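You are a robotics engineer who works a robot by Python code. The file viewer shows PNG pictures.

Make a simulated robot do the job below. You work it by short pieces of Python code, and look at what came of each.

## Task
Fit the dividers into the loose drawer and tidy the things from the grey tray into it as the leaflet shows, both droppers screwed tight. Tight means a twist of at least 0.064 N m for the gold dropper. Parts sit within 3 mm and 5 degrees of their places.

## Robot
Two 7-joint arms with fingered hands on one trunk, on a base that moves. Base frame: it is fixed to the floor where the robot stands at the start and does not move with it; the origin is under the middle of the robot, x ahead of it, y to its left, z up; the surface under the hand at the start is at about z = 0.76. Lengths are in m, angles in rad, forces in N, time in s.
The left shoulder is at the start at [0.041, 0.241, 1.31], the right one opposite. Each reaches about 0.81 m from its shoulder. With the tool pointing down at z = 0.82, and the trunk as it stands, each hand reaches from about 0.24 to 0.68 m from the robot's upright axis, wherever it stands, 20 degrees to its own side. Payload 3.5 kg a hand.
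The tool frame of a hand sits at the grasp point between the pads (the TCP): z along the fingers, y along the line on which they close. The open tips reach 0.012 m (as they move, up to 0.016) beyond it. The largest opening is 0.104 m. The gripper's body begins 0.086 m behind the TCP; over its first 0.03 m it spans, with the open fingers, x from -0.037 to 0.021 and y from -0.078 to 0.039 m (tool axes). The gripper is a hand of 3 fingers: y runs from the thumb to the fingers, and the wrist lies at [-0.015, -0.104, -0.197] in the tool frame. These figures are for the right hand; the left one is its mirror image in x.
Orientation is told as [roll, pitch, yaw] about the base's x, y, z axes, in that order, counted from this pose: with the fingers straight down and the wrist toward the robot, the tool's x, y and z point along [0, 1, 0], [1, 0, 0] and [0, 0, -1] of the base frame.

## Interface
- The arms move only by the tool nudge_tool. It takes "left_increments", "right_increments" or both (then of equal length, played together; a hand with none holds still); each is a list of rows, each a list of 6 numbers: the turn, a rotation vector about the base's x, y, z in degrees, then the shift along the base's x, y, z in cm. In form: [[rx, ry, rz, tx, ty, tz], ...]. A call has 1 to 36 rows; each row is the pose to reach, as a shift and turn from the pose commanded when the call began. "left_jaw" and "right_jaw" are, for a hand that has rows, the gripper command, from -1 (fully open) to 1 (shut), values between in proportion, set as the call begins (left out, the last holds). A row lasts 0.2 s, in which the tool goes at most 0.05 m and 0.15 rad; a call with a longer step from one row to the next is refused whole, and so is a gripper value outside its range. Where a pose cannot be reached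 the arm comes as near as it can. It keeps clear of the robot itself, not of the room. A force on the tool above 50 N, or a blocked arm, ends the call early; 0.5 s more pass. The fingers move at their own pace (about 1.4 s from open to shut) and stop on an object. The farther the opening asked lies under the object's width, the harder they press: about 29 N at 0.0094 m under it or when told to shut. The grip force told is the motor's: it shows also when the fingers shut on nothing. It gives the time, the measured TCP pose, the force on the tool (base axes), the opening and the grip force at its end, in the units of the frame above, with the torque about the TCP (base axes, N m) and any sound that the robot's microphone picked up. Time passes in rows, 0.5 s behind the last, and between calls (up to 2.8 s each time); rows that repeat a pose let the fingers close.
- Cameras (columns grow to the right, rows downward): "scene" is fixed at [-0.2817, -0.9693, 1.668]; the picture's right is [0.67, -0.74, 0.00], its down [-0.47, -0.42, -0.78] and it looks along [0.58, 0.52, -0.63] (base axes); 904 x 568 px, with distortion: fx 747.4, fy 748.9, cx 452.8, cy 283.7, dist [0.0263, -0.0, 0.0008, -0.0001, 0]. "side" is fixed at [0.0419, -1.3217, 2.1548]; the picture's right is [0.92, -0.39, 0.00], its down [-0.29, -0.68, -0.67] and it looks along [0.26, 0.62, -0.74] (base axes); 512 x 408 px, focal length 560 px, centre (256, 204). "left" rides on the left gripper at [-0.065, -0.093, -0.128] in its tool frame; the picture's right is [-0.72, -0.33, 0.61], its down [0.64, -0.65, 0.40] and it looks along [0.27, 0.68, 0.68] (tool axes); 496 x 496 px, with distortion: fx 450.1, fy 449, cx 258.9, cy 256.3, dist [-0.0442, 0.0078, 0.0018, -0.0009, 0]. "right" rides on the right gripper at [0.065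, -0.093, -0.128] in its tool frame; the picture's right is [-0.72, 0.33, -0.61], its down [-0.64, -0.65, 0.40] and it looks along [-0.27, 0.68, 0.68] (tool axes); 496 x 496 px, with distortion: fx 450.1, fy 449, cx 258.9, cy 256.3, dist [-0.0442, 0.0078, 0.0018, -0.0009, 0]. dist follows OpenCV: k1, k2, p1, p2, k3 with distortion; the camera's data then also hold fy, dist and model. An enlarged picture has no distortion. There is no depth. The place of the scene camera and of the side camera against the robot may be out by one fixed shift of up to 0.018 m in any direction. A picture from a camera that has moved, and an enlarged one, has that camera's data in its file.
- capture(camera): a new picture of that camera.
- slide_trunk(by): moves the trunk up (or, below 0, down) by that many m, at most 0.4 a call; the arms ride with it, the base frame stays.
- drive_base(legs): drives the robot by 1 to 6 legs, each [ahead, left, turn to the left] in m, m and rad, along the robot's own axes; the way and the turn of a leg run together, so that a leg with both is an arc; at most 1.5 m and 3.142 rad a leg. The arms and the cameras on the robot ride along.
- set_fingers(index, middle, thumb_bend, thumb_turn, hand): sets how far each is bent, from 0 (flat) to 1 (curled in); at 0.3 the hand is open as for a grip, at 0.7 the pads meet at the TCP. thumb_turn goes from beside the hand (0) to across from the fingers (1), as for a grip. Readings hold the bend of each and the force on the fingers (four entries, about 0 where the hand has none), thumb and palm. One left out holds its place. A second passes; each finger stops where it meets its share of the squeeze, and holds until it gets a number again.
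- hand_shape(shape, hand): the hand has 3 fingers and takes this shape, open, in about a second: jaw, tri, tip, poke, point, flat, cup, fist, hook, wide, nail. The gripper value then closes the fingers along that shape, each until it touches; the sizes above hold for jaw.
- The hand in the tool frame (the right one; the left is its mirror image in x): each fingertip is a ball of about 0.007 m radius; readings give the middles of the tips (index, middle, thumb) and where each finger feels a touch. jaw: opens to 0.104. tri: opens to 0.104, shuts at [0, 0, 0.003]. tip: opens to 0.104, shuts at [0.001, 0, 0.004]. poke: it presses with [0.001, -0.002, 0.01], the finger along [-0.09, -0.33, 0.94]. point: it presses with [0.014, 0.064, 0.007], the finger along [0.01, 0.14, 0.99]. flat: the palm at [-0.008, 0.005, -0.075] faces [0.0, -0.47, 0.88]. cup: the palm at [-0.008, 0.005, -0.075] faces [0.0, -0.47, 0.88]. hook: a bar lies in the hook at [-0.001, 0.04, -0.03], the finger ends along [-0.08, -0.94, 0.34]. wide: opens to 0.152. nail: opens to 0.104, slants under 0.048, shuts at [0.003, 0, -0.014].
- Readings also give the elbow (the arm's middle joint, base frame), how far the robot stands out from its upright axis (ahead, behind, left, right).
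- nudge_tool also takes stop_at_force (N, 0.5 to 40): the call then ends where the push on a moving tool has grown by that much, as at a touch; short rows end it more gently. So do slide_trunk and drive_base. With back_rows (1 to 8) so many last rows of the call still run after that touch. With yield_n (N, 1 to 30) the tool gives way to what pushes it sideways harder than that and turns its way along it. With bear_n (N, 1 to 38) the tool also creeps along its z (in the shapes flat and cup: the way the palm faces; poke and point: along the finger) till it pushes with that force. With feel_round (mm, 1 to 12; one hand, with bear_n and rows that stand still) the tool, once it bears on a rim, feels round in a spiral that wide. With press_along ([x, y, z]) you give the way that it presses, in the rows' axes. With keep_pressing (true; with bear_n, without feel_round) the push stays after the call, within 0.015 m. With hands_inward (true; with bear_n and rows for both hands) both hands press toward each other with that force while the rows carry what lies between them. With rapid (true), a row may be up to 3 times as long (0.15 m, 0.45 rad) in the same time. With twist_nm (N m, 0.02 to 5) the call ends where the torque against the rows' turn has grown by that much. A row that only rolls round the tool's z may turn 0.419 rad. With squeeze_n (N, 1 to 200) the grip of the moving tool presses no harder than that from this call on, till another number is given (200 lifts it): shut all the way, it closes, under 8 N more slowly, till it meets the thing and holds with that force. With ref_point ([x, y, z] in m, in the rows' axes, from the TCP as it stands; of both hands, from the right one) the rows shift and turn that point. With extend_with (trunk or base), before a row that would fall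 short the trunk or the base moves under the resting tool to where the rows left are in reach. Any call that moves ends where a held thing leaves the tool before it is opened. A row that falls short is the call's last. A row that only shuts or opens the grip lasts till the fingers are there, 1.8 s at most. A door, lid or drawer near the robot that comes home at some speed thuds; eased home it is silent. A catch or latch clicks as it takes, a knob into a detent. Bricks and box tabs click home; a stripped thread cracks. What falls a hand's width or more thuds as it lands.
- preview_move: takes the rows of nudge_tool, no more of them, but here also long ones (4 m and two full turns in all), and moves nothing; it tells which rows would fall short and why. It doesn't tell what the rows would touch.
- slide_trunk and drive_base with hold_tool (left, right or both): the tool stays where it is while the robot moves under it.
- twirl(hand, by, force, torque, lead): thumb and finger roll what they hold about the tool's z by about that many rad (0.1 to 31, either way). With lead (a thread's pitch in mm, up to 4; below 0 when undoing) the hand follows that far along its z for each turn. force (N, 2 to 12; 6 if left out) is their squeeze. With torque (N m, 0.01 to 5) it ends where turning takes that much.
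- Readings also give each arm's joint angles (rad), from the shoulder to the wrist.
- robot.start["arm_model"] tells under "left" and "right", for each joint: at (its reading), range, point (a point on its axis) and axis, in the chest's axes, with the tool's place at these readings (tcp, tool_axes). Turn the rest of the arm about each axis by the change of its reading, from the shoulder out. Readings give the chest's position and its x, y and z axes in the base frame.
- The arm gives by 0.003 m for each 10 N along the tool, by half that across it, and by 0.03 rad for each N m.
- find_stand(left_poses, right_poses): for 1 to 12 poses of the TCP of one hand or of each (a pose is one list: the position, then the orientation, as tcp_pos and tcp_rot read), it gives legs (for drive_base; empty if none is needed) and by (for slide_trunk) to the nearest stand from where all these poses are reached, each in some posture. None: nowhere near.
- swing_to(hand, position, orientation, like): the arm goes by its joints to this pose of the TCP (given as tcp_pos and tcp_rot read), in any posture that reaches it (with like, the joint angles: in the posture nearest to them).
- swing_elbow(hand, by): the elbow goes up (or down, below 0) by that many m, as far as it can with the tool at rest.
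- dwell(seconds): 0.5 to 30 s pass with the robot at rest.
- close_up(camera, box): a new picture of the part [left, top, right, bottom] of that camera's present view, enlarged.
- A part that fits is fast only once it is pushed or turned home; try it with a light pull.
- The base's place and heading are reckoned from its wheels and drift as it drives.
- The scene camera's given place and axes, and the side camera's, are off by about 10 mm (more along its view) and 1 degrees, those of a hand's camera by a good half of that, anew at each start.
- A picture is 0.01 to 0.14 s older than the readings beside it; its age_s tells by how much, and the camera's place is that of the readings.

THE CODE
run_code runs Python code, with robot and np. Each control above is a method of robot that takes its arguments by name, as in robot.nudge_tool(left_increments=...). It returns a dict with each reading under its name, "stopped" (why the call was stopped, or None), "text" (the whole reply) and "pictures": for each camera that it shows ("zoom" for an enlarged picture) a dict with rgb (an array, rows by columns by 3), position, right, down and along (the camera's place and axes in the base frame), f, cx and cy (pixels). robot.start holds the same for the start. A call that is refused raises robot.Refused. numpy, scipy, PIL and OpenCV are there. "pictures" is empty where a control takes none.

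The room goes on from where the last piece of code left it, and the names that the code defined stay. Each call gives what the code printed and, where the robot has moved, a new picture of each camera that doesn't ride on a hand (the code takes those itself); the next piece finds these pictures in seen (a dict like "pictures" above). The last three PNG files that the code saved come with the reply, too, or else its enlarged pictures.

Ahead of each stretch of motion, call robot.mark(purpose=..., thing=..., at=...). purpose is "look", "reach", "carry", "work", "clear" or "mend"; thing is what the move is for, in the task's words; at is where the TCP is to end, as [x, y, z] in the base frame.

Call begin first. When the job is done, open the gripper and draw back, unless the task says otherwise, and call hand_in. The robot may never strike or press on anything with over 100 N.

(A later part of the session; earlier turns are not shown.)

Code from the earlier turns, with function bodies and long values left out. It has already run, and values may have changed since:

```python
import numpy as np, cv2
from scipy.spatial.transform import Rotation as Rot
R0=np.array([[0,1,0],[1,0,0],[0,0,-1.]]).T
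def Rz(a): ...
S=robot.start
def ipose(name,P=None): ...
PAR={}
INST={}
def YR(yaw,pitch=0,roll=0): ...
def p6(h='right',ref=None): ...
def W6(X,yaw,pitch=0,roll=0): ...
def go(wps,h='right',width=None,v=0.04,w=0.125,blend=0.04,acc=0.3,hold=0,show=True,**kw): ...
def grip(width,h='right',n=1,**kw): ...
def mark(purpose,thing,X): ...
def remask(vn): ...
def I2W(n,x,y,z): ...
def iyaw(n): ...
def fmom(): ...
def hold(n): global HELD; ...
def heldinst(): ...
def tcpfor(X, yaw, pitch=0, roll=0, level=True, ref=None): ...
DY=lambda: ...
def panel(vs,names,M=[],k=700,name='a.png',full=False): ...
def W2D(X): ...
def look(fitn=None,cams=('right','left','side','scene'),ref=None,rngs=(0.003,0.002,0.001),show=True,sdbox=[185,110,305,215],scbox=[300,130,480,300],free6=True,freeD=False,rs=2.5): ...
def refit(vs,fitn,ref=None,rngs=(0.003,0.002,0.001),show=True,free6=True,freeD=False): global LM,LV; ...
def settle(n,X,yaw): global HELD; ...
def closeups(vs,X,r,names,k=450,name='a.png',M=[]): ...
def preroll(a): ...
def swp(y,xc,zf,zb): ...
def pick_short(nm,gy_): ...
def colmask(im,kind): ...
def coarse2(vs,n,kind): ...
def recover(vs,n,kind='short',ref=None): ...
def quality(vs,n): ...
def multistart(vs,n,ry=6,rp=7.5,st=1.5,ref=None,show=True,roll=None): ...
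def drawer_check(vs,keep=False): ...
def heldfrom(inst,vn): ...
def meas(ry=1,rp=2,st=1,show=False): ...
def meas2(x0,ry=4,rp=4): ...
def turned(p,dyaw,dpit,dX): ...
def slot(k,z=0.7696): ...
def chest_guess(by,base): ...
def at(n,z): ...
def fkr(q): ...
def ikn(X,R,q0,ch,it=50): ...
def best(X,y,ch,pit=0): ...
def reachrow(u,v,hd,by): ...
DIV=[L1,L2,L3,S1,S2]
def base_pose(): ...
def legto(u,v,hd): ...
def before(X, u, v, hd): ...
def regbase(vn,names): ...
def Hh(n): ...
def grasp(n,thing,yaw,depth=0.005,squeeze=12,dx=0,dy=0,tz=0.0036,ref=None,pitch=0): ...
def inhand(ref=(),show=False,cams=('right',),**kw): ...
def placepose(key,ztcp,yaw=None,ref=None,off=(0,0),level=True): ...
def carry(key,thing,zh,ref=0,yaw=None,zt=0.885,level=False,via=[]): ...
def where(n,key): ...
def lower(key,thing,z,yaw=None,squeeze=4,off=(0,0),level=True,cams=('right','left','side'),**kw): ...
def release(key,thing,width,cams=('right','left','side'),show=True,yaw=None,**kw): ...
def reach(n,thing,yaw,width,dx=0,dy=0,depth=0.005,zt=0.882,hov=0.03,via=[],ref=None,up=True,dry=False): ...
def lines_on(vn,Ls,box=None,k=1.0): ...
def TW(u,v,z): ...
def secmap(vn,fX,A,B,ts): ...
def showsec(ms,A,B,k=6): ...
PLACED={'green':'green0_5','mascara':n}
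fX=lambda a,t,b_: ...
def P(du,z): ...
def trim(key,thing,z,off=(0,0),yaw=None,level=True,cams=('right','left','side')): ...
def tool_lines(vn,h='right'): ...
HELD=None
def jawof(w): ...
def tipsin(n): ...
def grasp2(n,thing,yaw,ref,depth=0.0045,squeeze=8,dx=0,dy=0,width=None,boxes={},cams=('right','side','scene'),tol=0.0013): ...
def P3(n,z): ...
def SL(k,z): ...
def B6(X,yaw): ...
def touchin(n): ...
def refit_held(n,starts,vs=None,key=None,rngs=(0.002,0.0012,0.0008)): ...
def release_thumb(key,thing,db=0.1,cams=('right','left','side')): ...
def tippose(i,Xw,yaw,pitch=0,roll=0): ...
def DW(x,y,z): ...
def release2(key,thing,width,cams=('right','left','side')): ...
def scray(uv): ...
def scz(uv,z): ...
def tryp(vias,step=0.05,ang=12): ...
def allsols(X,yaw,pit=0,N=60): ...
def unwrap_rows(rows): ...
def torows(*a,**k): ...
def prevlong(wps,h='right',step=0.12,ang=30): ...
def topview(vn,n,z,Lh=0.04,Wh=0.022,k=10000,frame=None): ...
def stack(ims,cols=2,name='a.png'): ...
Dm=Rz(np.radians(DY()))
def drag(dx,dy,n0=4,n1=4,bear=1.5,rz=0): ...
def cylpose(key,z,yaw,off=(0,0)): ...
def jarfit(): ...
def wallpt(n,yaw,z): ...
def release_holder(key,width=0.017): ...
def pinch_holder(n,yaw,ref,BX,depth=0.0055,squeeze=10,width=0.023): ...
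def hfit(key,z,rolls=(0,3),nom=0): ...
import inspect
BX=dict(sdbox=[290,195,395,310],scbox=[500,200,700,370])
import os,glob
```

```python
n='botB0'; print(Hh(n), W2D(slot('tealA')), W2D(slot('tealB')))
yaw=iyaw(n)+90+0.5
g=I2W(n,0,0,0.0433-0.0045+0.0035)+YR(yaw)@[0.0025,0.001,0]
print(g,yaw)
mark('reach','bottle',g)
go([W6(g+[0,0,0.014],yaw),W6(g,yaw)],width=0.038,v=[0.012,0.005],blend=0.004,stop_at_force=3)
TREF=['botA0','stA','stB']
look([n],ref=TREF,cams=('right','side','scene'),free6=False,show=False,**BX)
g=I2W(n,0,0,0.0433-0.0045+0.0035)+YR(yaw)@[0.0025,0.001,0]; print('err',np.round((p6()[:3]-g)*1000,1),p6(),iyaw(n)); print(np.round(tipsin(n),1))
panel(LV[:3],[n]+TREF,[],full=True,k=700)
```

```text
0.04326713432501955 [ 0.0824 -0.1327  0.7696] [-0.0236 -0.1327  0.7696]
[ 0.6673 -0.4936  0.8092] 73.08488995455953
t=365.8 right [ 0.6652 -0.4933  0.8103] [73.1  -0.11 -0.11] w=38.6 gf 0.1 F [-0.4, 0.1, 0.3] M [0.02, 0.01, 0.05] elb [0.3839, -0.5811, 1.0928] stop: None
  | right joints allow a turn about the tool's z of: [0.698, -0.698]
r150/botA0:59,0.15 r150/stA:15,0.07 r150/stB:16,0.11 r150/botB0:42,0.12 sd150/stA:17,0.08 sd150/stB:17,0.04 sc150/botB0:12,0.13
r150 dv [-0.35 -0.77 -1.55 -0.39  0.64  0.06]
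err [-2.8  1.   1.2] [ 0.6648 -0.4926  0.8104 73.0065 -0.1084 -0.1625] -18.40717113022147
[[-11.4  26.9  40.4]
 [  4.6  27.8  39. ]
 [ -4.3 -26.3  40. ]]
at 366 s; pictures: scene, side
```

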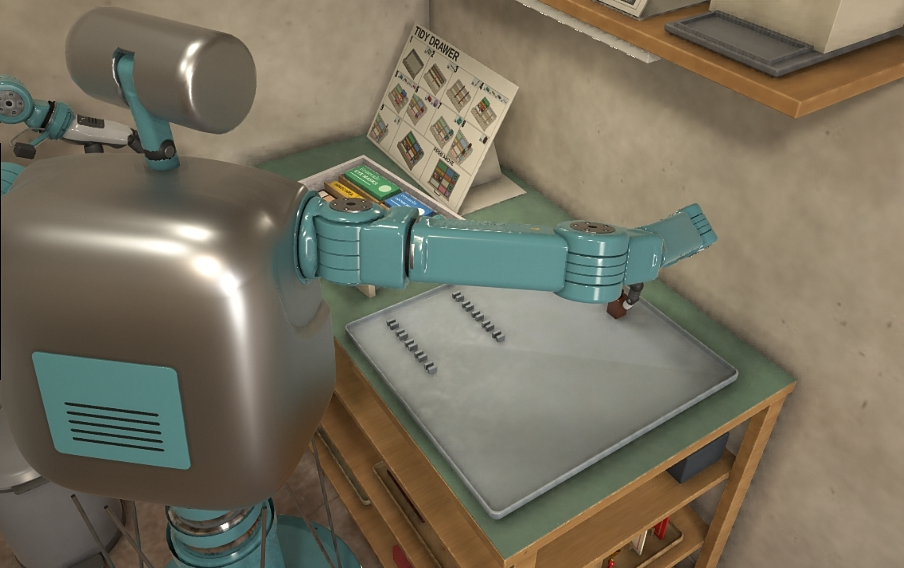

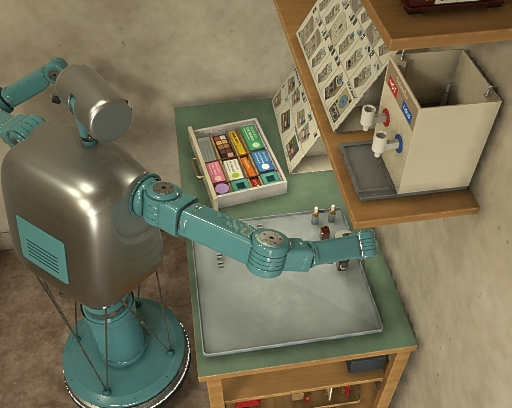

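View /workdir/runs/start0/a.png

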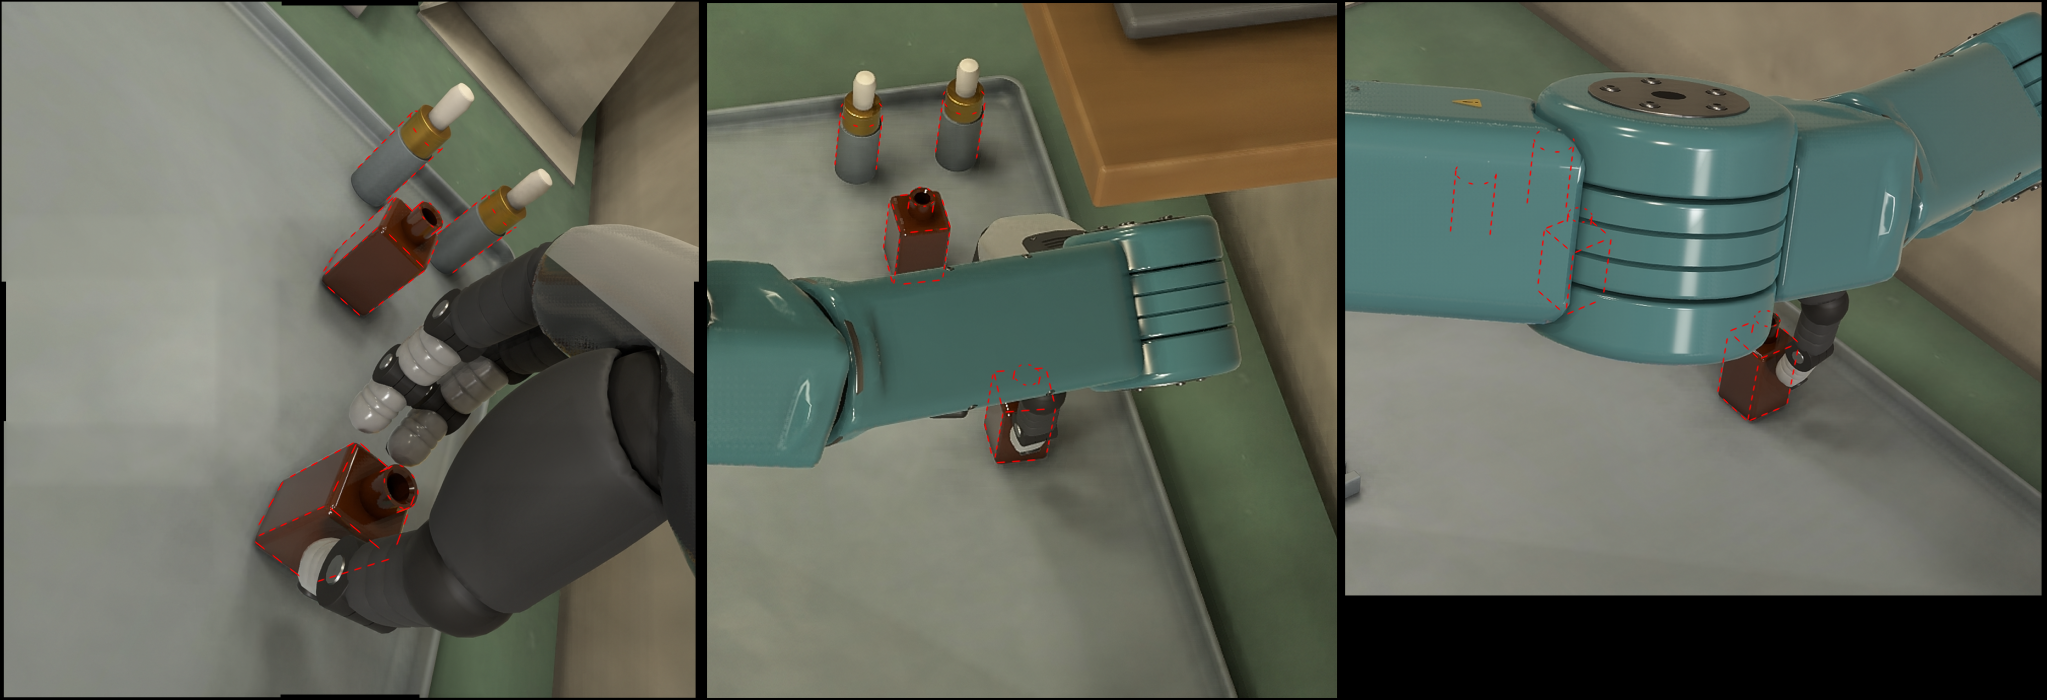

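```python
yaw=72.5
go([W6(g+[-0.0005,0,0],yaw)],v=0.003,stop_at_force=3)
grip(0.0,squeeze_n=7); fmom()
look([n],ref=TREF,cams=('right','side','scene'),free6=False,show=False,**BX); hold(n)
print('TCP in part',np.round(-HELD['R'].T@HELD['t']*1000,1),'tips',np.round(tipsin(n),1).tolist(), iyaw(n), p6())
print(S['text'])
closeups(LV,I2W(n,0,0,0.03),0.04,[n],k=520,M=LM)
```

```text
t=366.6 right [ 0.6671 -0.4942  0.8098] [72.64  0.29  0.23] w=38.6 gf 0.0 F [-0.3, 1.1, -0.5] M [0.01, 0.0, 0.0] elb [0.3849, -0.5787, 1.0934] stop: None
  | right joints allow a turn about the tool's z of: [0.698, -0.698]
t=367.7 right [ 0.667  -0.494   0.8099] [72.64  0.29  0.23] w=25.2 gf 6.8 F [0.4, 0.0, 0.7] M [0.03, -0.02, 0.02] elb [0.3849, -0.5787, 1.0934] stop: None
  | left_mean force: [0.19, 0.07, -0.13] | right_mean force: [0.12, 0.07, 0.15] | right_touch: [[0.0059, 0.0106, 0.0039], [-0.0114, 0.0119, 0.004], [0.0, -0.0161, 0.0034]] | right joints allow a turn about the tool's z of: [0.698, -0.698]
fingers [0.9, 0.5, 0.1, 0.1, 1.4, 0.0] touch [[0.0059, 0.0106, 0.0039], [-0.0114, 0.0119, 0.004], [0.0, -0.0161, 0.0034]] tips [[0.0063, 0.017, 0.0032], [-0.011, 0.0182, 0.0035], [0.0001, -0.0235, 0.0035]] moment 0.0003900000000000006
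r151/botA0:60,0.13 r151/stA:15,0.09 r151/stB:16,0.09 r151/botB0:26,0.10 sd151/stA:17,0.07 sd151/stB:17,0.04 sd151/botB0:1,0.02 sc151/botB0:13,0.13
r151 dv [ 0.16 -0.28 -1.87 -1.13  1.23 -0.39]
TCP in part [-4.7  3.2 42.6] tips [[-11.5, 20.0, 39.4], [5.8, 21.7, 39.0], [-4.2, -20.3, 39.2]] -18.953960625639954 [ 0.6658 -0.4927  0.8095 72.5299  0.273   0.2164]
t: 367.7
left_tcp_pos: [0.1787, 0.2235, 0.9697]
left_tcp_rot: [0.002, -0.213, -0.453]
left_wrist_force: [-0.7, 0.3, -0.2]
left_mean force: [0.19, 0.07, -0.13]
left_moment: [0.02, 0.01, 0.0]
left_grip_width: 0.1038
left_grasp_force: 0.1
left_shape: jaw
left_bend: [0.3, 0.3, 0.3, 0.97]
left_finger forces: [0.1, 0.0, 0.0, 0.1, 0.0, 0.0]
left_fingertips: [[-0.0059, 0.0582, 0.0023], [0.0111, 0.0594, 0.0039], [0.0, -0.0591, 0.0017]]
left_joint angles: [0.264, 1.271, 0.281, 2.386, 1.798, -1.173, -0.248]
left_elbow: [-0.1969, 0.3245, 1.0218]
right_tcp_pos: [0.6672, -0.4896, 0.8099]
right_tcp_rot: [0.004, 0.005, 1.269]
right_wrist_force: [0.4, 0.0, 0.7]
right_mean force: [0.12, 0.07, 0.15]
right_moment: [0.03, -0.02, 0.02]
right_grip_width: 0.0252
right_grasp_force: 6.8
right_shape: wide
right_bend: [0.63, 0.62, 0.58, 1.0]
right_finger forces: [0.9, 0.5, 0.1, 0.1, 1.4, 0.0]
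right_fingertips: [[0.0063, 0.017, 0.0032], [-0.011, 0.0182, 0.0035], [0.0001, -0.0235, 0.0035]]
right_touch: [[0.0059, 0.0106, 0.0039], [-0.0114, 0.0119, 0.004], [0.0, -0.0161, 0.0034]]
right_joint angles: [1.527, 1.576, -1.686, 1.073, 2.445, -1.101, -1.499]
right_elbow: [0.3849, -0.5787, 1.0934]
right joints allow a turn about the tool's z of: [0.698, -0.698]
trunk travel left (down, up): [-0.201, 0.553]
robot x, y, heading: [-0.0141, -0.1941, 0.585]
stands out: [0.464, 0.24, 0.605, 0.761]
chest position: [0.0528, -0.1487, 1.1074]
chest axes: [[0.8152, 0.5357, -0.22], [-0.5492, 0.8357, 0.0], [0.1839, 0.1208, 0.9755]]
at 368 s; pictures: scene, side, a.png
```

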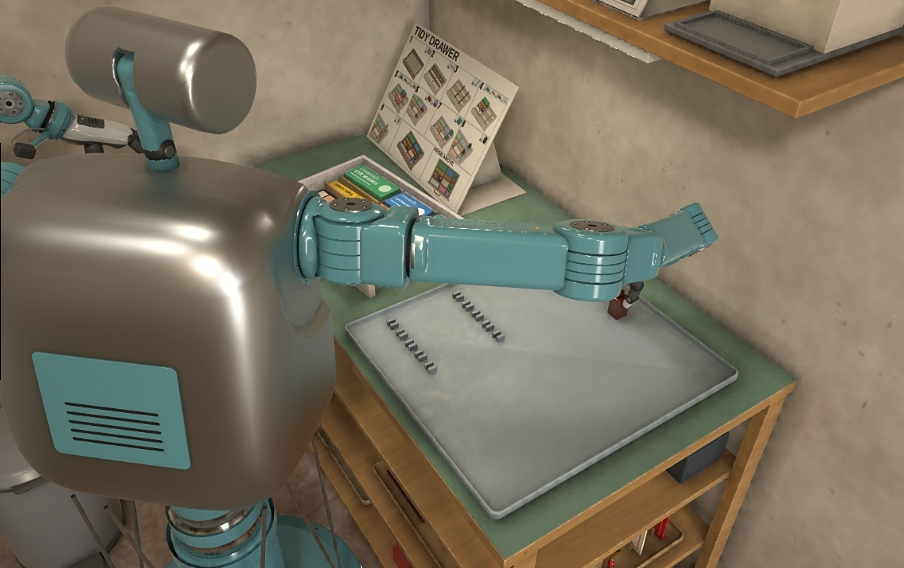

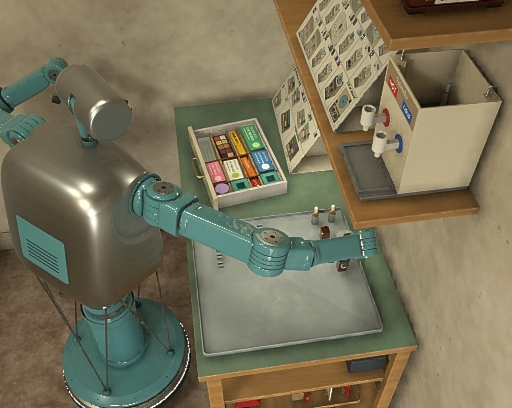

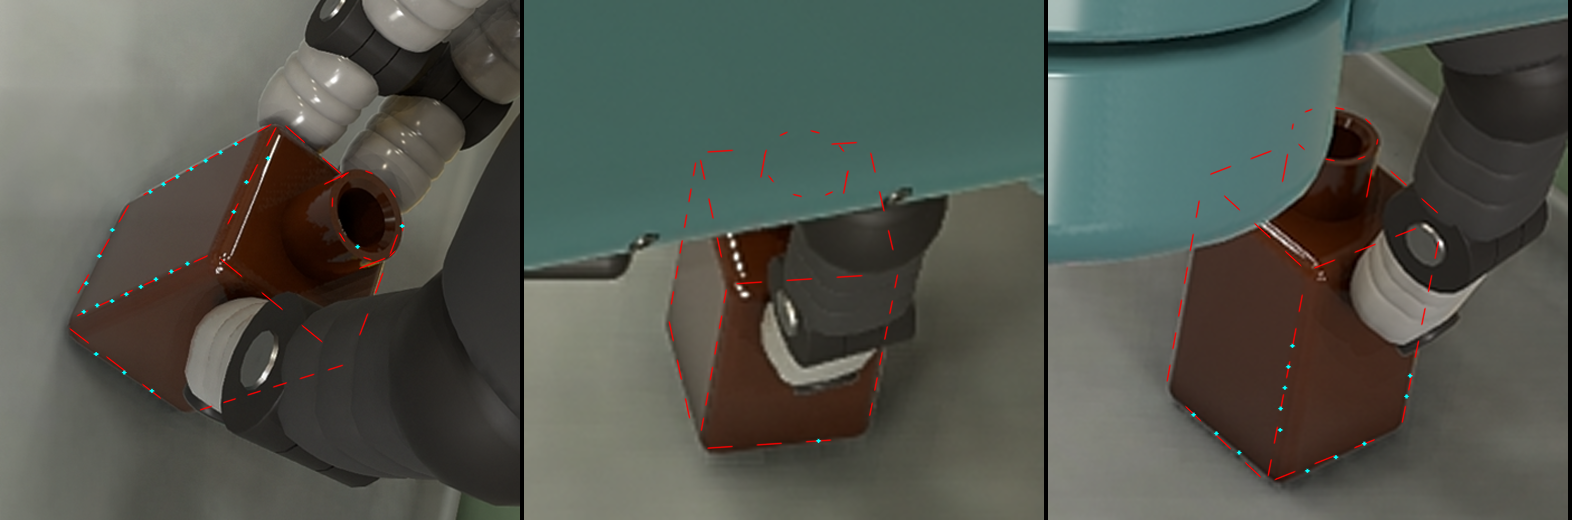

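```python
def botpose(key,z,ref=84,off=(0,0),level=True):
    h=PLACED[key]; yh=iyaw(h); y=DY()+((yh-DY()+45)%90-45)
    X=ipose(h)[1]+Dm@[off[0],off[1],0]; t=tcpfor(X,y,ref=ref,level=level); t[2]=z; return t
tg=botpose('tealA',0.853); print(tg)
p=p6()
wps=[np.r_[p[:2],0.868,p[3:]],W6([0.615,-0.32,0.885],78),np.r_[tg[:2],0.885,tg[3:]],tg]
r=prevlong(wps); print(r['text'][:300])
```

```text
[ 0.6115 -0.0915  0.853  85.2871  0.273   0.2164]
6 every row is in reach
every row is in reach
right fingertips at the last pose, as now bent (base frame): [[0.609, -0.072, 0.849], [0.626, -0.072, 0.849], [0.611, -0.112, 0.85]]
at 368 s; pictures: scene, side
```

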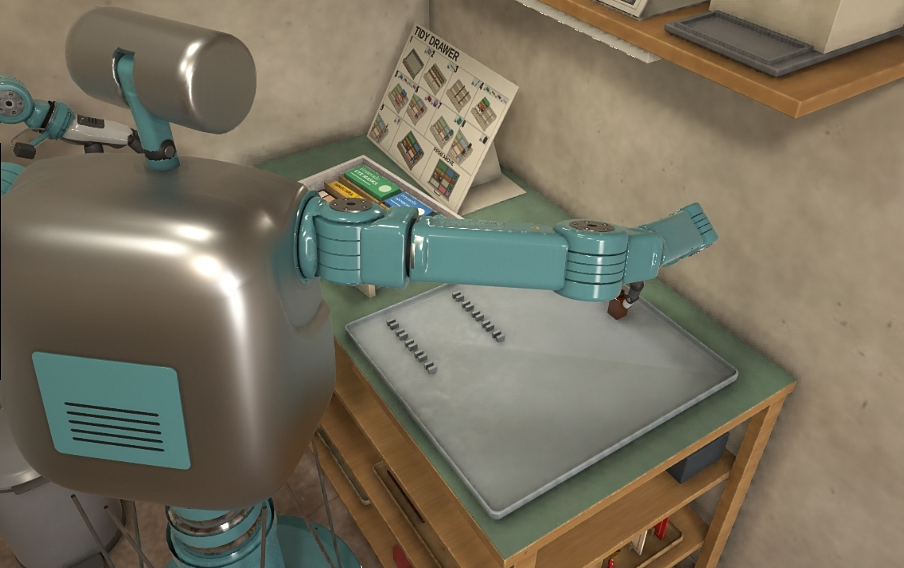

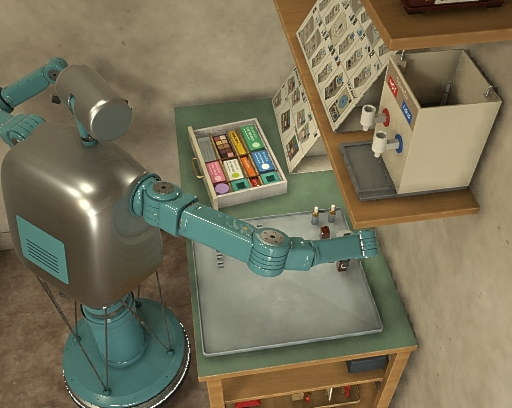

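```python
mark('carry','bottle',tg)
go(wps,v=[0.022,0.04,0.04,0.013],blend=0.03); fmom()
hA=PLACED['tealA']; hB=PLACED['tealB']
look([n],ref=['D']+DIV+[hA],cams=('right','left','side'),show=False); where(n,'tealA'); where(hA,'tealA')
print('TCP in part',np.round(-HELD['R'].T@HELD['t']*1000,1))
closeups(LV,I2W(n,0,0,0.005),0.06,[n,hA],k=560,M=LM)
```

```text
t=371.8 right [ 0.6128 -0.0951  0.8532] [85.01  0.29  0.06] w=23.7 gf 6.9 F [-0.3, -0.5, -0.1] M [0.01, 0.0, 0.0] elb [0.4842, -0.4383, 1.0769] stop: None
  | right_touch: [[0.0059, 0.012, 0.0035], [-0.0114, 0.013, 0.0044], [-0.0004, -0.0153, 0.0027]] | right joints allow a turn about the tool's z of: [3.665, -1.571]
fingers [3.1, 3.0, 0.0, 0.1, 6.0, 0.0] touch [[0.0059, 0.012, 0.0035], [-0.0114, 0.013, 0.0044], [-0.0004, -0.0153, 0.0027]] tips [[0.0063, 0.017, 0.0032], [-0.011, 0.0182, 0.0035], [-0.0015, -0.0197, 0.004]] moment 0.013510000000000001
r152/D:121,0.27 r152/L1_3:90,0.53 r152/L2_4:58,0.33 r152/L3b_5:69,0.41 r152/S1_11:53,0.20 r152/S2_19:40,0.24 r152/tealB0_2:27,0.33 l152/D:296,0.30 l152/L1_3:67,0.19 l152/L2_4:61,0.11 l152/L3b_5:77,0.17 l152/S1_11:55,0.38 l152/S2_19:49,0.33 l152/tealB0_2:41,0.24 sd152/D:167,0.24 sd152/L1_3:40,0.31 sd152/L2_4:39,0.11 sd152/L3b_5:37,0.53 sd152/S1_11:30,0.11 sd152/S2_19:9,0.26
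r152 dv [-3.51  4.06  7.9  -0.14  0.98  1.91]
botB0 off slot mm [  95.4 -393.1   -2.7] yaw 77.1 pitch 0.0 roll 0.0
tealB0_2 off slot mm [-0.2  1.1  0. ] yaw 89.9 pitch 0.0 roll 0.0
TCP in part [-184.5  363.    88.2]
Traceback (most recent call last):
  File "code215", line 6, in <module>
    closeups(LV,I2W(n,0,0,0.005),0.06,[n,hA],k=560,M=LM)
    ~~~~~~~~^^^^^^^^^^^^^^^^^^^^^^^^^^^^^^^^^^^^^^^^^^^^
  File "code47", line 8, in closeups
    ims=[overlay(v,names,M,box=around(v,X,r),k=k,name=None) for v in vs]; H=max(i.shape[0] for i in ims)
         ~~~~~~~^^^^^^^^^^^^^^^^^^^^^^^^^^^^^^^^^^^^^^^^^^^
ZeroDivisionError: division by zero
at 372 s; pictures: scene, side, 3311_zoom.png, 3312_zoom.png, 3313_zoom.png
```

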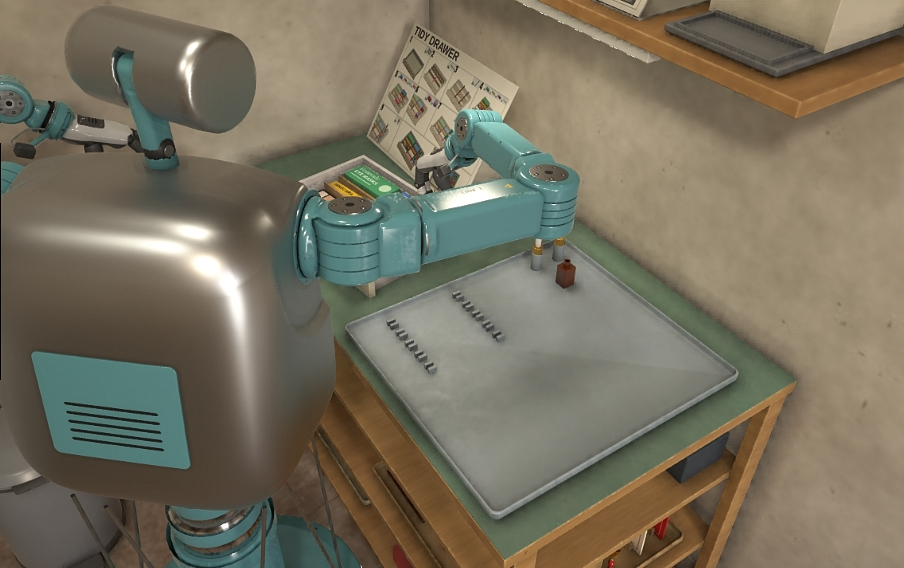

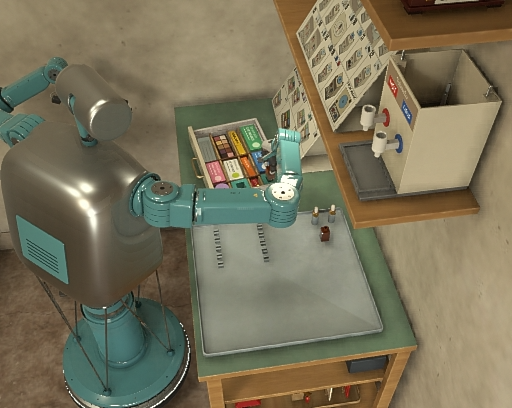

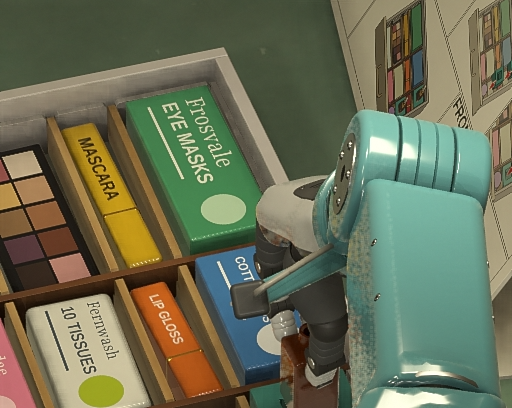

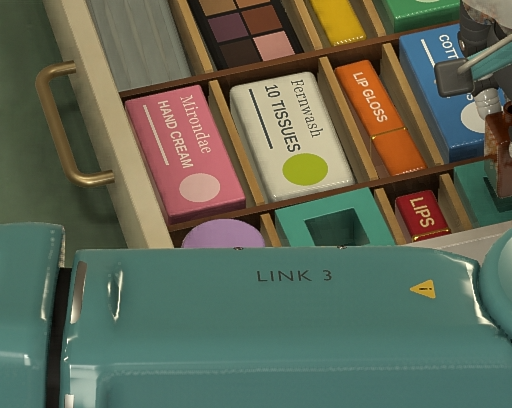

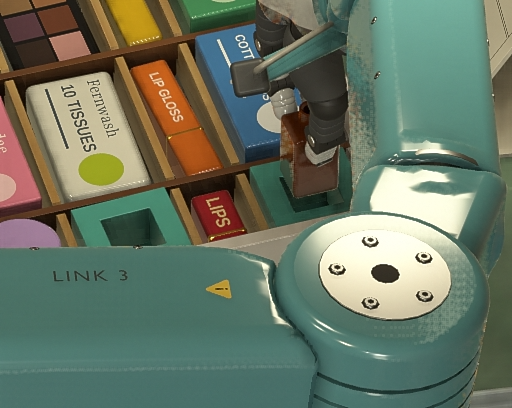

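```python
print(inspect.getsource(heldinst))
Ro=Rz(np.radians(-18.95)); Rt=Rot.from_euler('xyz',np.radians([0.2164,0.273,72.53])).as_matrix()@R0
Rrel=Rt.T@Ro
HELD=dict(n=n,R=Rrel,t=-Rrel@np.array([-4.7,3.2,42.6])*0.001+np.array([0,0.0015,0]))
heldinst(); where(n,'tealA')
for v in LV: remask(v)
refit(LV,[n],['D']+DIV+[hA],show=False); where(n,'tealA')
print('TCP in part',np.round(-HELD['R'].T@HELD['t']*1000,1))
closeups(LV,I2W(n,0,0,0.005),0.06,[n,hA],k=600,M=LM)
```

```text
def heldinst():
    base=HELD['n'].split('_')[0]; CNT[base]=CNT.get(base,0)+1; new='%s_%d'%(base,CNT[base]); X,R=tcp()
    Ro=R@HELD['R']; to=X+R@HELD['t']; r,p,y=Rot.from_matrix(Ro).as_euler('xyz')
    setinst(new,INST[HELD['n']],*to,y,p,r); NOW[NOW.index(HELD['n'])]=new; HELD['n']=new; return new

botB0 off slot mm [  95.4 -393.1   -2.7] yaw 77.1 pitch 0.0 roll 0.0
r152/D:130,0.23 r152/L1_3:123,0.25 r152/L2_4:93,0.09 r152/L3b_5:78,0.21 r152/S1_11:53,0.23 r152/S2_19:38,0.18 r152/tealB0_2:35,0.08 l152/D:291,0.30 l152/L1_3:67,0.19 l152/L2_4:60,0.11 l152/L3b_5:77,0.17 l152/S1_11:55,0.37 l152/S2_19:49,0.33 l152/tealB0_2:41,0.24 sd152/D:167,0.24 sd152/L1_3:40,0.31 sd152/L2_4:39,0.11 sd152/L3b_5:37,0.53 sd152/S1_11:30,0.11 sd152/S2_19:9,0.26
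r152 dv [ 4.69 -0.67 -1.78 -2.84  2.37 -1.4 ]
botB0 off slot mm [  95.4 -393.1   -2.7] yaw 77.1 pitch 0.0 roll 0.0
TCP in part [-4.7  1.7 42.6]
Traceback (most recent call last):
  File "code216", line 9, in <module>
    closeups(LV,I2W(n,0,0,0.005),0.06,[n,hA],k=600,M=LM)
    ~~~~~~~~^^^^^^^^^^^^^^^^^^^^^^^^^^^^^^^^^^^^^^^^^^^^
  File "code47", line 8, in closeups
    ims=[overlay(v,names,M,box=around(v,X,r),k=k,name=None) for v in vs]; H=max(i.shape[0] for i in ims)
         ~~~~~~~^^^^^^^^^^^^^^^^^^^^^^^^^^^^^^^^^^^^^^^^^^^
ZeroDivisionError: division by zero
at 372 s; pictures: none, as the robot has not moved
```

```python
n=HELD['n']; print(n); where(n,'tealA')
refit(LV,[n],['D']+DIV+[hA],show=False); where(n,'tealA')
print('TCP in part',np.round(-HELD['R'].T@HELD['t']*1000,1))
closeups(LV,I2W(n,0,0,0.005),0.06,[n,hA],k=600,M=LM)
```

```text
botB0_1
botB0_1 off slot mm [ 1.1 -0.  42.9] yaw 90.1 pitch 0.0 roll -0.2
r152/D:130,0.23 r152/L1_3:123,0.25 r152/L2_4:93,0.09 r152/L3b_5:78,0.22 r152/S1_11:53,0.22 r152/S2_19:38,0.18 r152/tealB0_2:35,0.08 r152/botB0_1:21,0.13 l152/D:291,0.30 l152/L1_3:67,0.19 l152/L2_4:60,0.11 l152/L3b_5:77,0.17 l152/S1_11:55,0.38 l152/S2_19:49,0.32 l152/tealB0_2:41,0.24 l152/botB0_1:34,0.28 sd152/D:167,0.24 sd152/L1_3:40,0.31 sd152/L2_4:39,0.11 sd152/L3b_5:37,0.53 sd152/S1_11:30,0.11 sd152/S2_19:9,0.26
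r152 dv [ 4.68 -0.67 -1.78 -2.84  2.37 -1.4 ]
botB0_1 off slot mm [ 0.9 -0.3 41.1] yaw 89.7 pitch -1.4 roll -1.1
TCP in part [-6.3  2.3 41.3]
at 372 s; pictures: a.png
```

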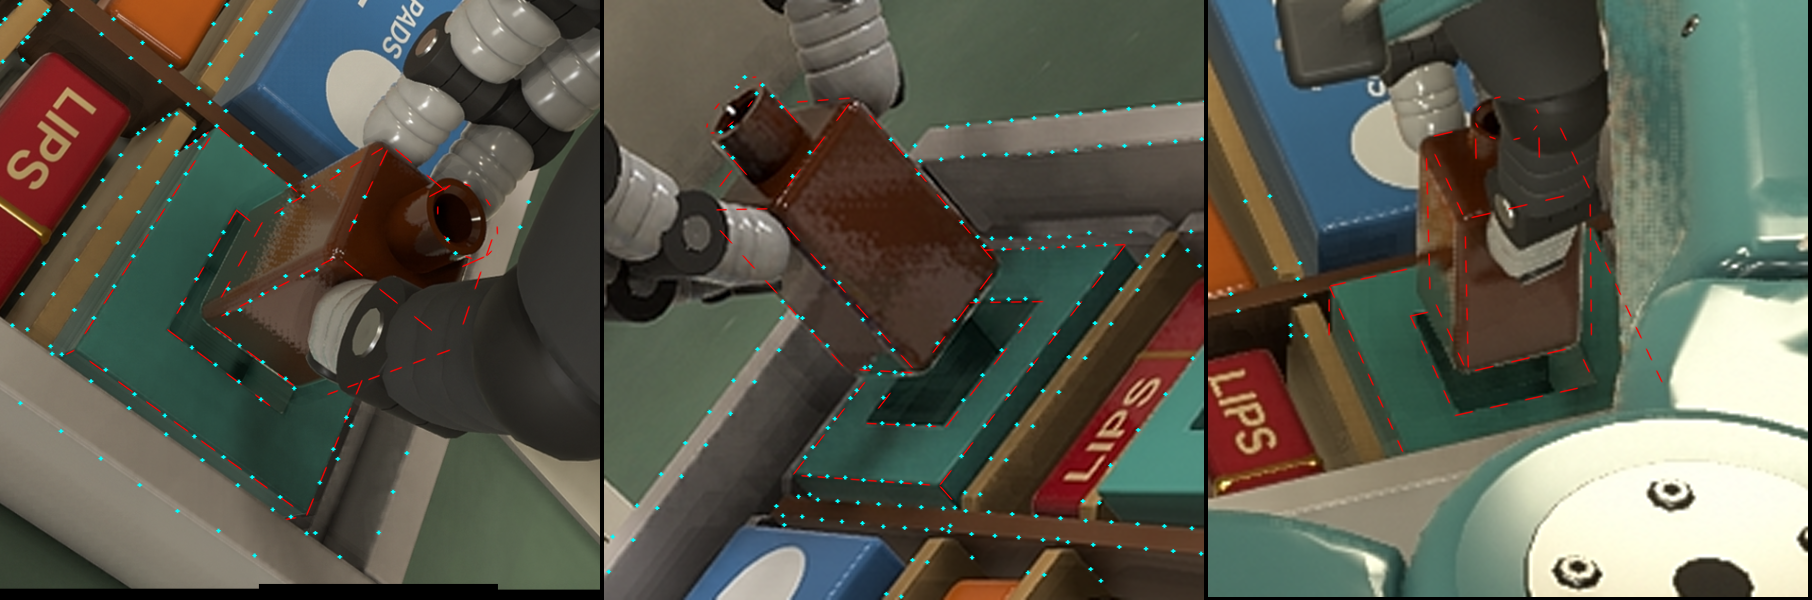

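```python
for k in ('pitch','roll'): PAR[n+':'+k]=0.0
M=refit_held(n,[(0,0,0),(-1.5,0,0),(-1.5,0,1.5),(-2.5,0,0),(-1.5,-1.5,0),(-1.5,1.5,0)],key='tealA')
print('TCP in part',np.round(-HELD['R'].T@HELD['t']*1000,1), np.round(tipsin(n),1).tolist())
closeups(LV,I2W(n,0,0,0.015),0.04,[n,hA],k=600,M=M)
```

```text
r152/botB0_1:21,0.16 l152/botB0_1:34,0.27  botB0_1 off slot mm [ 0.7 -0.2 41. ] yaw 90.0 pitch -1.1 roll -1.1
r152/botB0_1:23,0.28 l152/botB0_1:39,0.20  botB0_1 off slot mm [-2.4  0.6 39.5] yaw 91.5 pitch 2.5 roll -0.2
r152/botB0_1:22,0.28 l152/botB0_1:34,0.26  botB0_1 off slot mm [-2.5  0.7 41.2] yaw 91.5 pitch 2.4 roll -0.1
r152/botB0_1:27,0.13 l152/botB0_1:40,0.23  botB0_1 off slot mm [-2.2  0.5 39.9] yaw 89.1 pitch 0.2 roll -1.1
r152/botB0_1:18,0.16 l152/botB0_1:27,0.28  botB0_1 off slot mm [-0.3  0.2 40.2] yaw 90.5 pitch 0.1 roll 3.5
r152/botB0_1:26,0.17 l152/botB0_1:42,0.29  botB0_1 off slot mm [-2.1  0.6 39.8] yaw 88.3 pitch 0.3 roll -1.2
best botB0_1 off slot mm [-2.2  0.5 39.9] yaw 89.1 pitch 0.2 roll -1.1
TCP in part [-4.4  1.6 42.3] [[-11.2, 18.4, 39.4], [6.0, 20.2, 39.2], [-2.3, -18.0, 38.0]]
at 372 s; pictures: a.png
```

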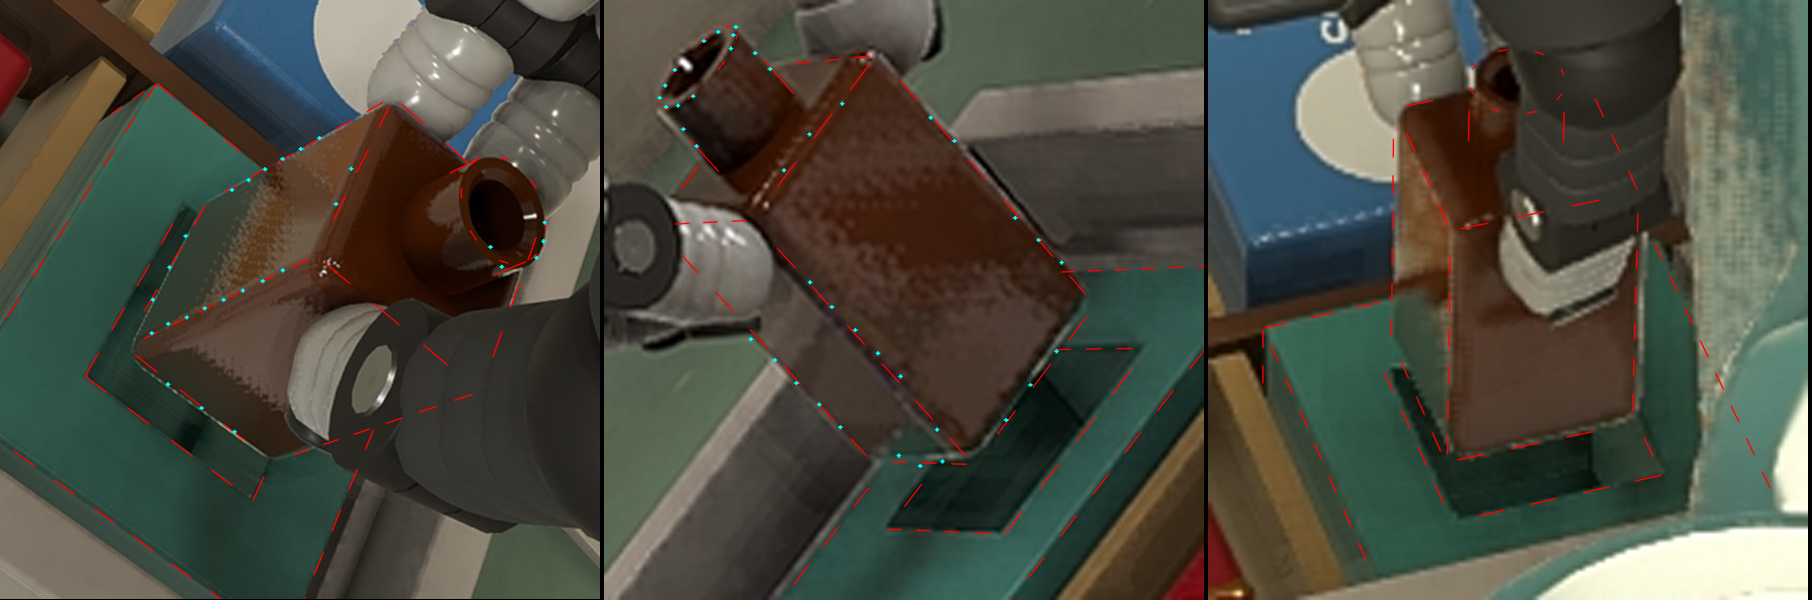

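```python
p=p6(); d=Dm@np.array([1.7,0.6,0])*0.001
w1=p+np.r_[d+[0,0,-0.004],0.5,0,0]; w2=w1+[0,0,-0.012,0,0,0]; w3=w1+[0,0,-0.0315,0,0,0]
mark('carry','bottle',w3)
go([w1,w2,w3],v=[0.003,0.004,0.005],blend=0.001,stop_at_force=2.5); fmom()
look(ref=['D']+DIV,cams=('right','left','side'),show=False); n=HELD['n']; where(n,'tealA')
print('TCP in part',np.round(-HELD['R'].T@HELD['t']*1000,1))
closeups(LV,I2W(n,0,0,0.03),0.05,[n,hA],k=600,M=LM)
```

```text
t=374.0 right [ 0.6154 -0.0932  0.818 ] [85.41  0.29  0.  ] w=21.9 gf 7.2 F [0.0, -0.3, -0.1] M [0.02, 0.02, -0.02] elb [0.4861, -0.4344, 1.0643] stop: None
  | right_touch: [[0.0063, 0.0121, 0.0042], [-0.011, 0.0119, 0.0033], [0.0005, -0.0146, 0.0037]] | right joints allow a turn about the tool's z of: [3.665, -1.396]
fingers [2.9, 2.8, 0.1, 0.0, 5.8, 0.0] touch [[0.0063, 0.0121, 0.0042], [-0.011, 0.0119, 0.0033], [0.0005, -0.0146, 0.0037]] tips [[0.0063, 0.017, 0.0032], [-0.0114, 0.0173, 0.0033], [0.0006, -0.0219, 0.0034]] moment 0.01543
r153/D:116,0.20 r153/L1_3:120,0.19 r153/L2_4:91,0.09 r153/L3b_5:46,0.13 r153/S1_11:45,0.18 r153/S2_19:38,0.14 r153/botB0_2:5,0.23 l153/D:276,0.28 l153/L1_3:67,0.23 l153/L2_4:62,0.13 l153/L3b_5:78,0.16 l153/S1_11:55,0.37 l153/S2_19:48,0.28 l153/botB0_2:23,0.19 sd153/D:172,0.24 sd153/L1_3:37,0.28 sd153/L2_4:39,0.11 sd153/L3b_5:38,0.52 sd153/S1_11:31,0.10 sd153/S2_19:7,0.25
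r153 dv [ 3.54 -0.11 -2.24 -0.98  1.41 -2.38]
botB0_2 off slot mm [ 2.4 -0.5  2.9] yaw 83.1 pitch 4.4 roll -1.1
TCP in part [-8.3  3.4 42.7]
at 374 s; pictures: scene, side, a.png
```

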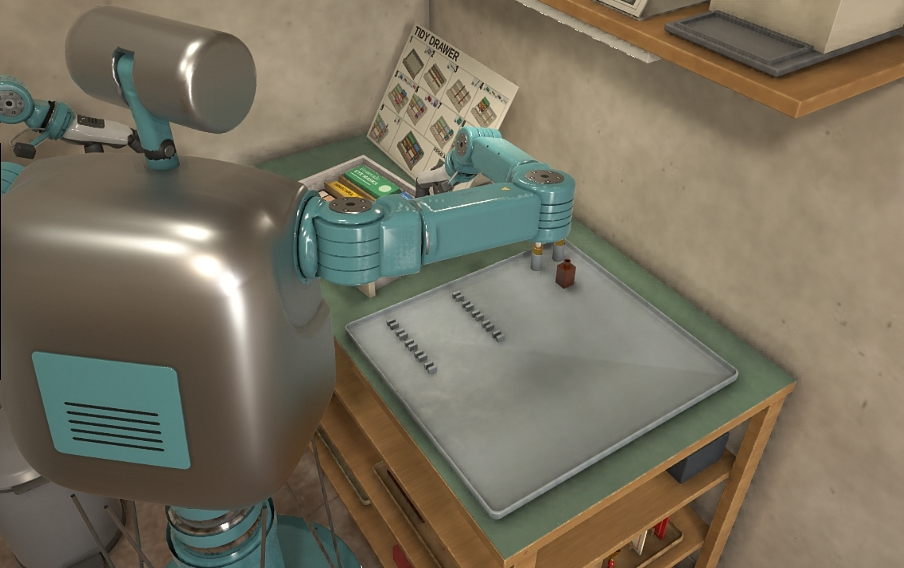

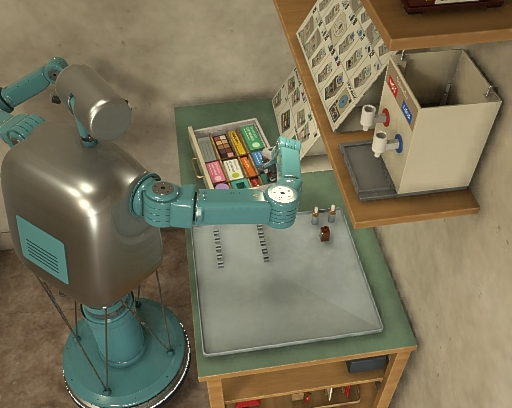

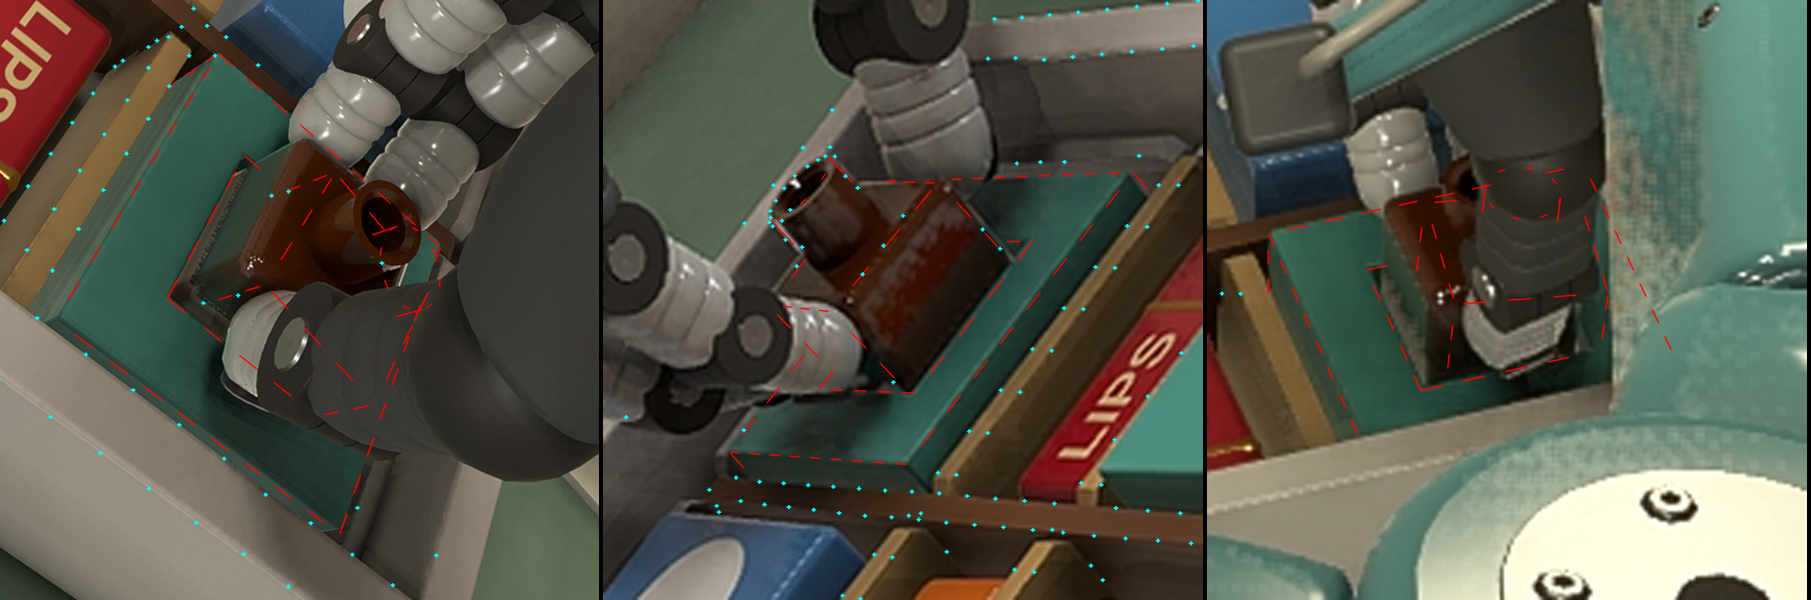

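```python
mark('clear','bottle',p6()[:3]); grip(0.033); fmom()
X=ipose(hA)[1].copy(); X[2]=0.7726; settle(n,X,DY()); PLACED['botBack']=n
for k in ('pitch','roll'): PAR[n+':'+k]=0.0
look([n],ref=['D']+DIV+[hA],cams=('right','left','side'),show=False,free6=False,rngs=(0.002,0.0012,0.0008)); where(n,'tealA')
closeups(LV,I2W(n,0,0,0.035),0.04,[n,hA],k=600,M=LM)
```

```text
t=375.1 right [ 0.6152 -0.0931  0.8181] [85.47  0.29  0.  ] w=32.9 gf 0.1 F [0.2, -0.4, 0.2] M [0.0, -0.03, -0.01] elb [0.4861, -0.4344, 1.0643] stop: None
  | left_mean force: [0.09, 0.16, 0.02] | right_mean force: [0.02, 0.15, -0.25] | right joints allow a turn about the tool's z of: [3.665, -1.396]
fingers [0.1, 0.1, 0.0, 0.0, 0.0, 0.0] touch None tips [[0.006, 0.0232, 0.0032], [-0.0111, 0.0236, 0.0035], [-0.0007, -0.0256, 0.003]] moment None
r154/D:116,0.19 r154/L1_3:121,0.21 r154/L2_4:91,0.09 r154/L3b_5:46,0.13 r154/S1_11:45,0.20 r154/S2_19:40,0.09 r154/tealB0_2:26,0.28 r154/botB0_2:25,0.17 l154/D:265,0.28 l154/L1_3:66,0.21 l154/L2_4:61,0.11 l154/L3b_5:77,0.17 l154/S1_11:54,0.42 l154/S2_19:47,0.30 l154/tealB0_2:27,0.29 l154/botB0_2:30,0.39 sd154/D:172,0.24 sd154/L1_3:39,0.28 sd154/L2_4:39,0.11 sd154/L3b_5:38,0.52 sd154/S1_11:31,0.12 sd154/S2_19:7,0.25 sd154/tealB0_2:1,0.29
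r154 dv [ 3.63  0.42 -2.27 -0.93  1.34 -2.44]
botB0_2 off slot mm [-0.2  2.3  3. ] yaw 87.6 pitch 0.0 roll 0.0
at 375 s; pictures: scene, side, a.png
```

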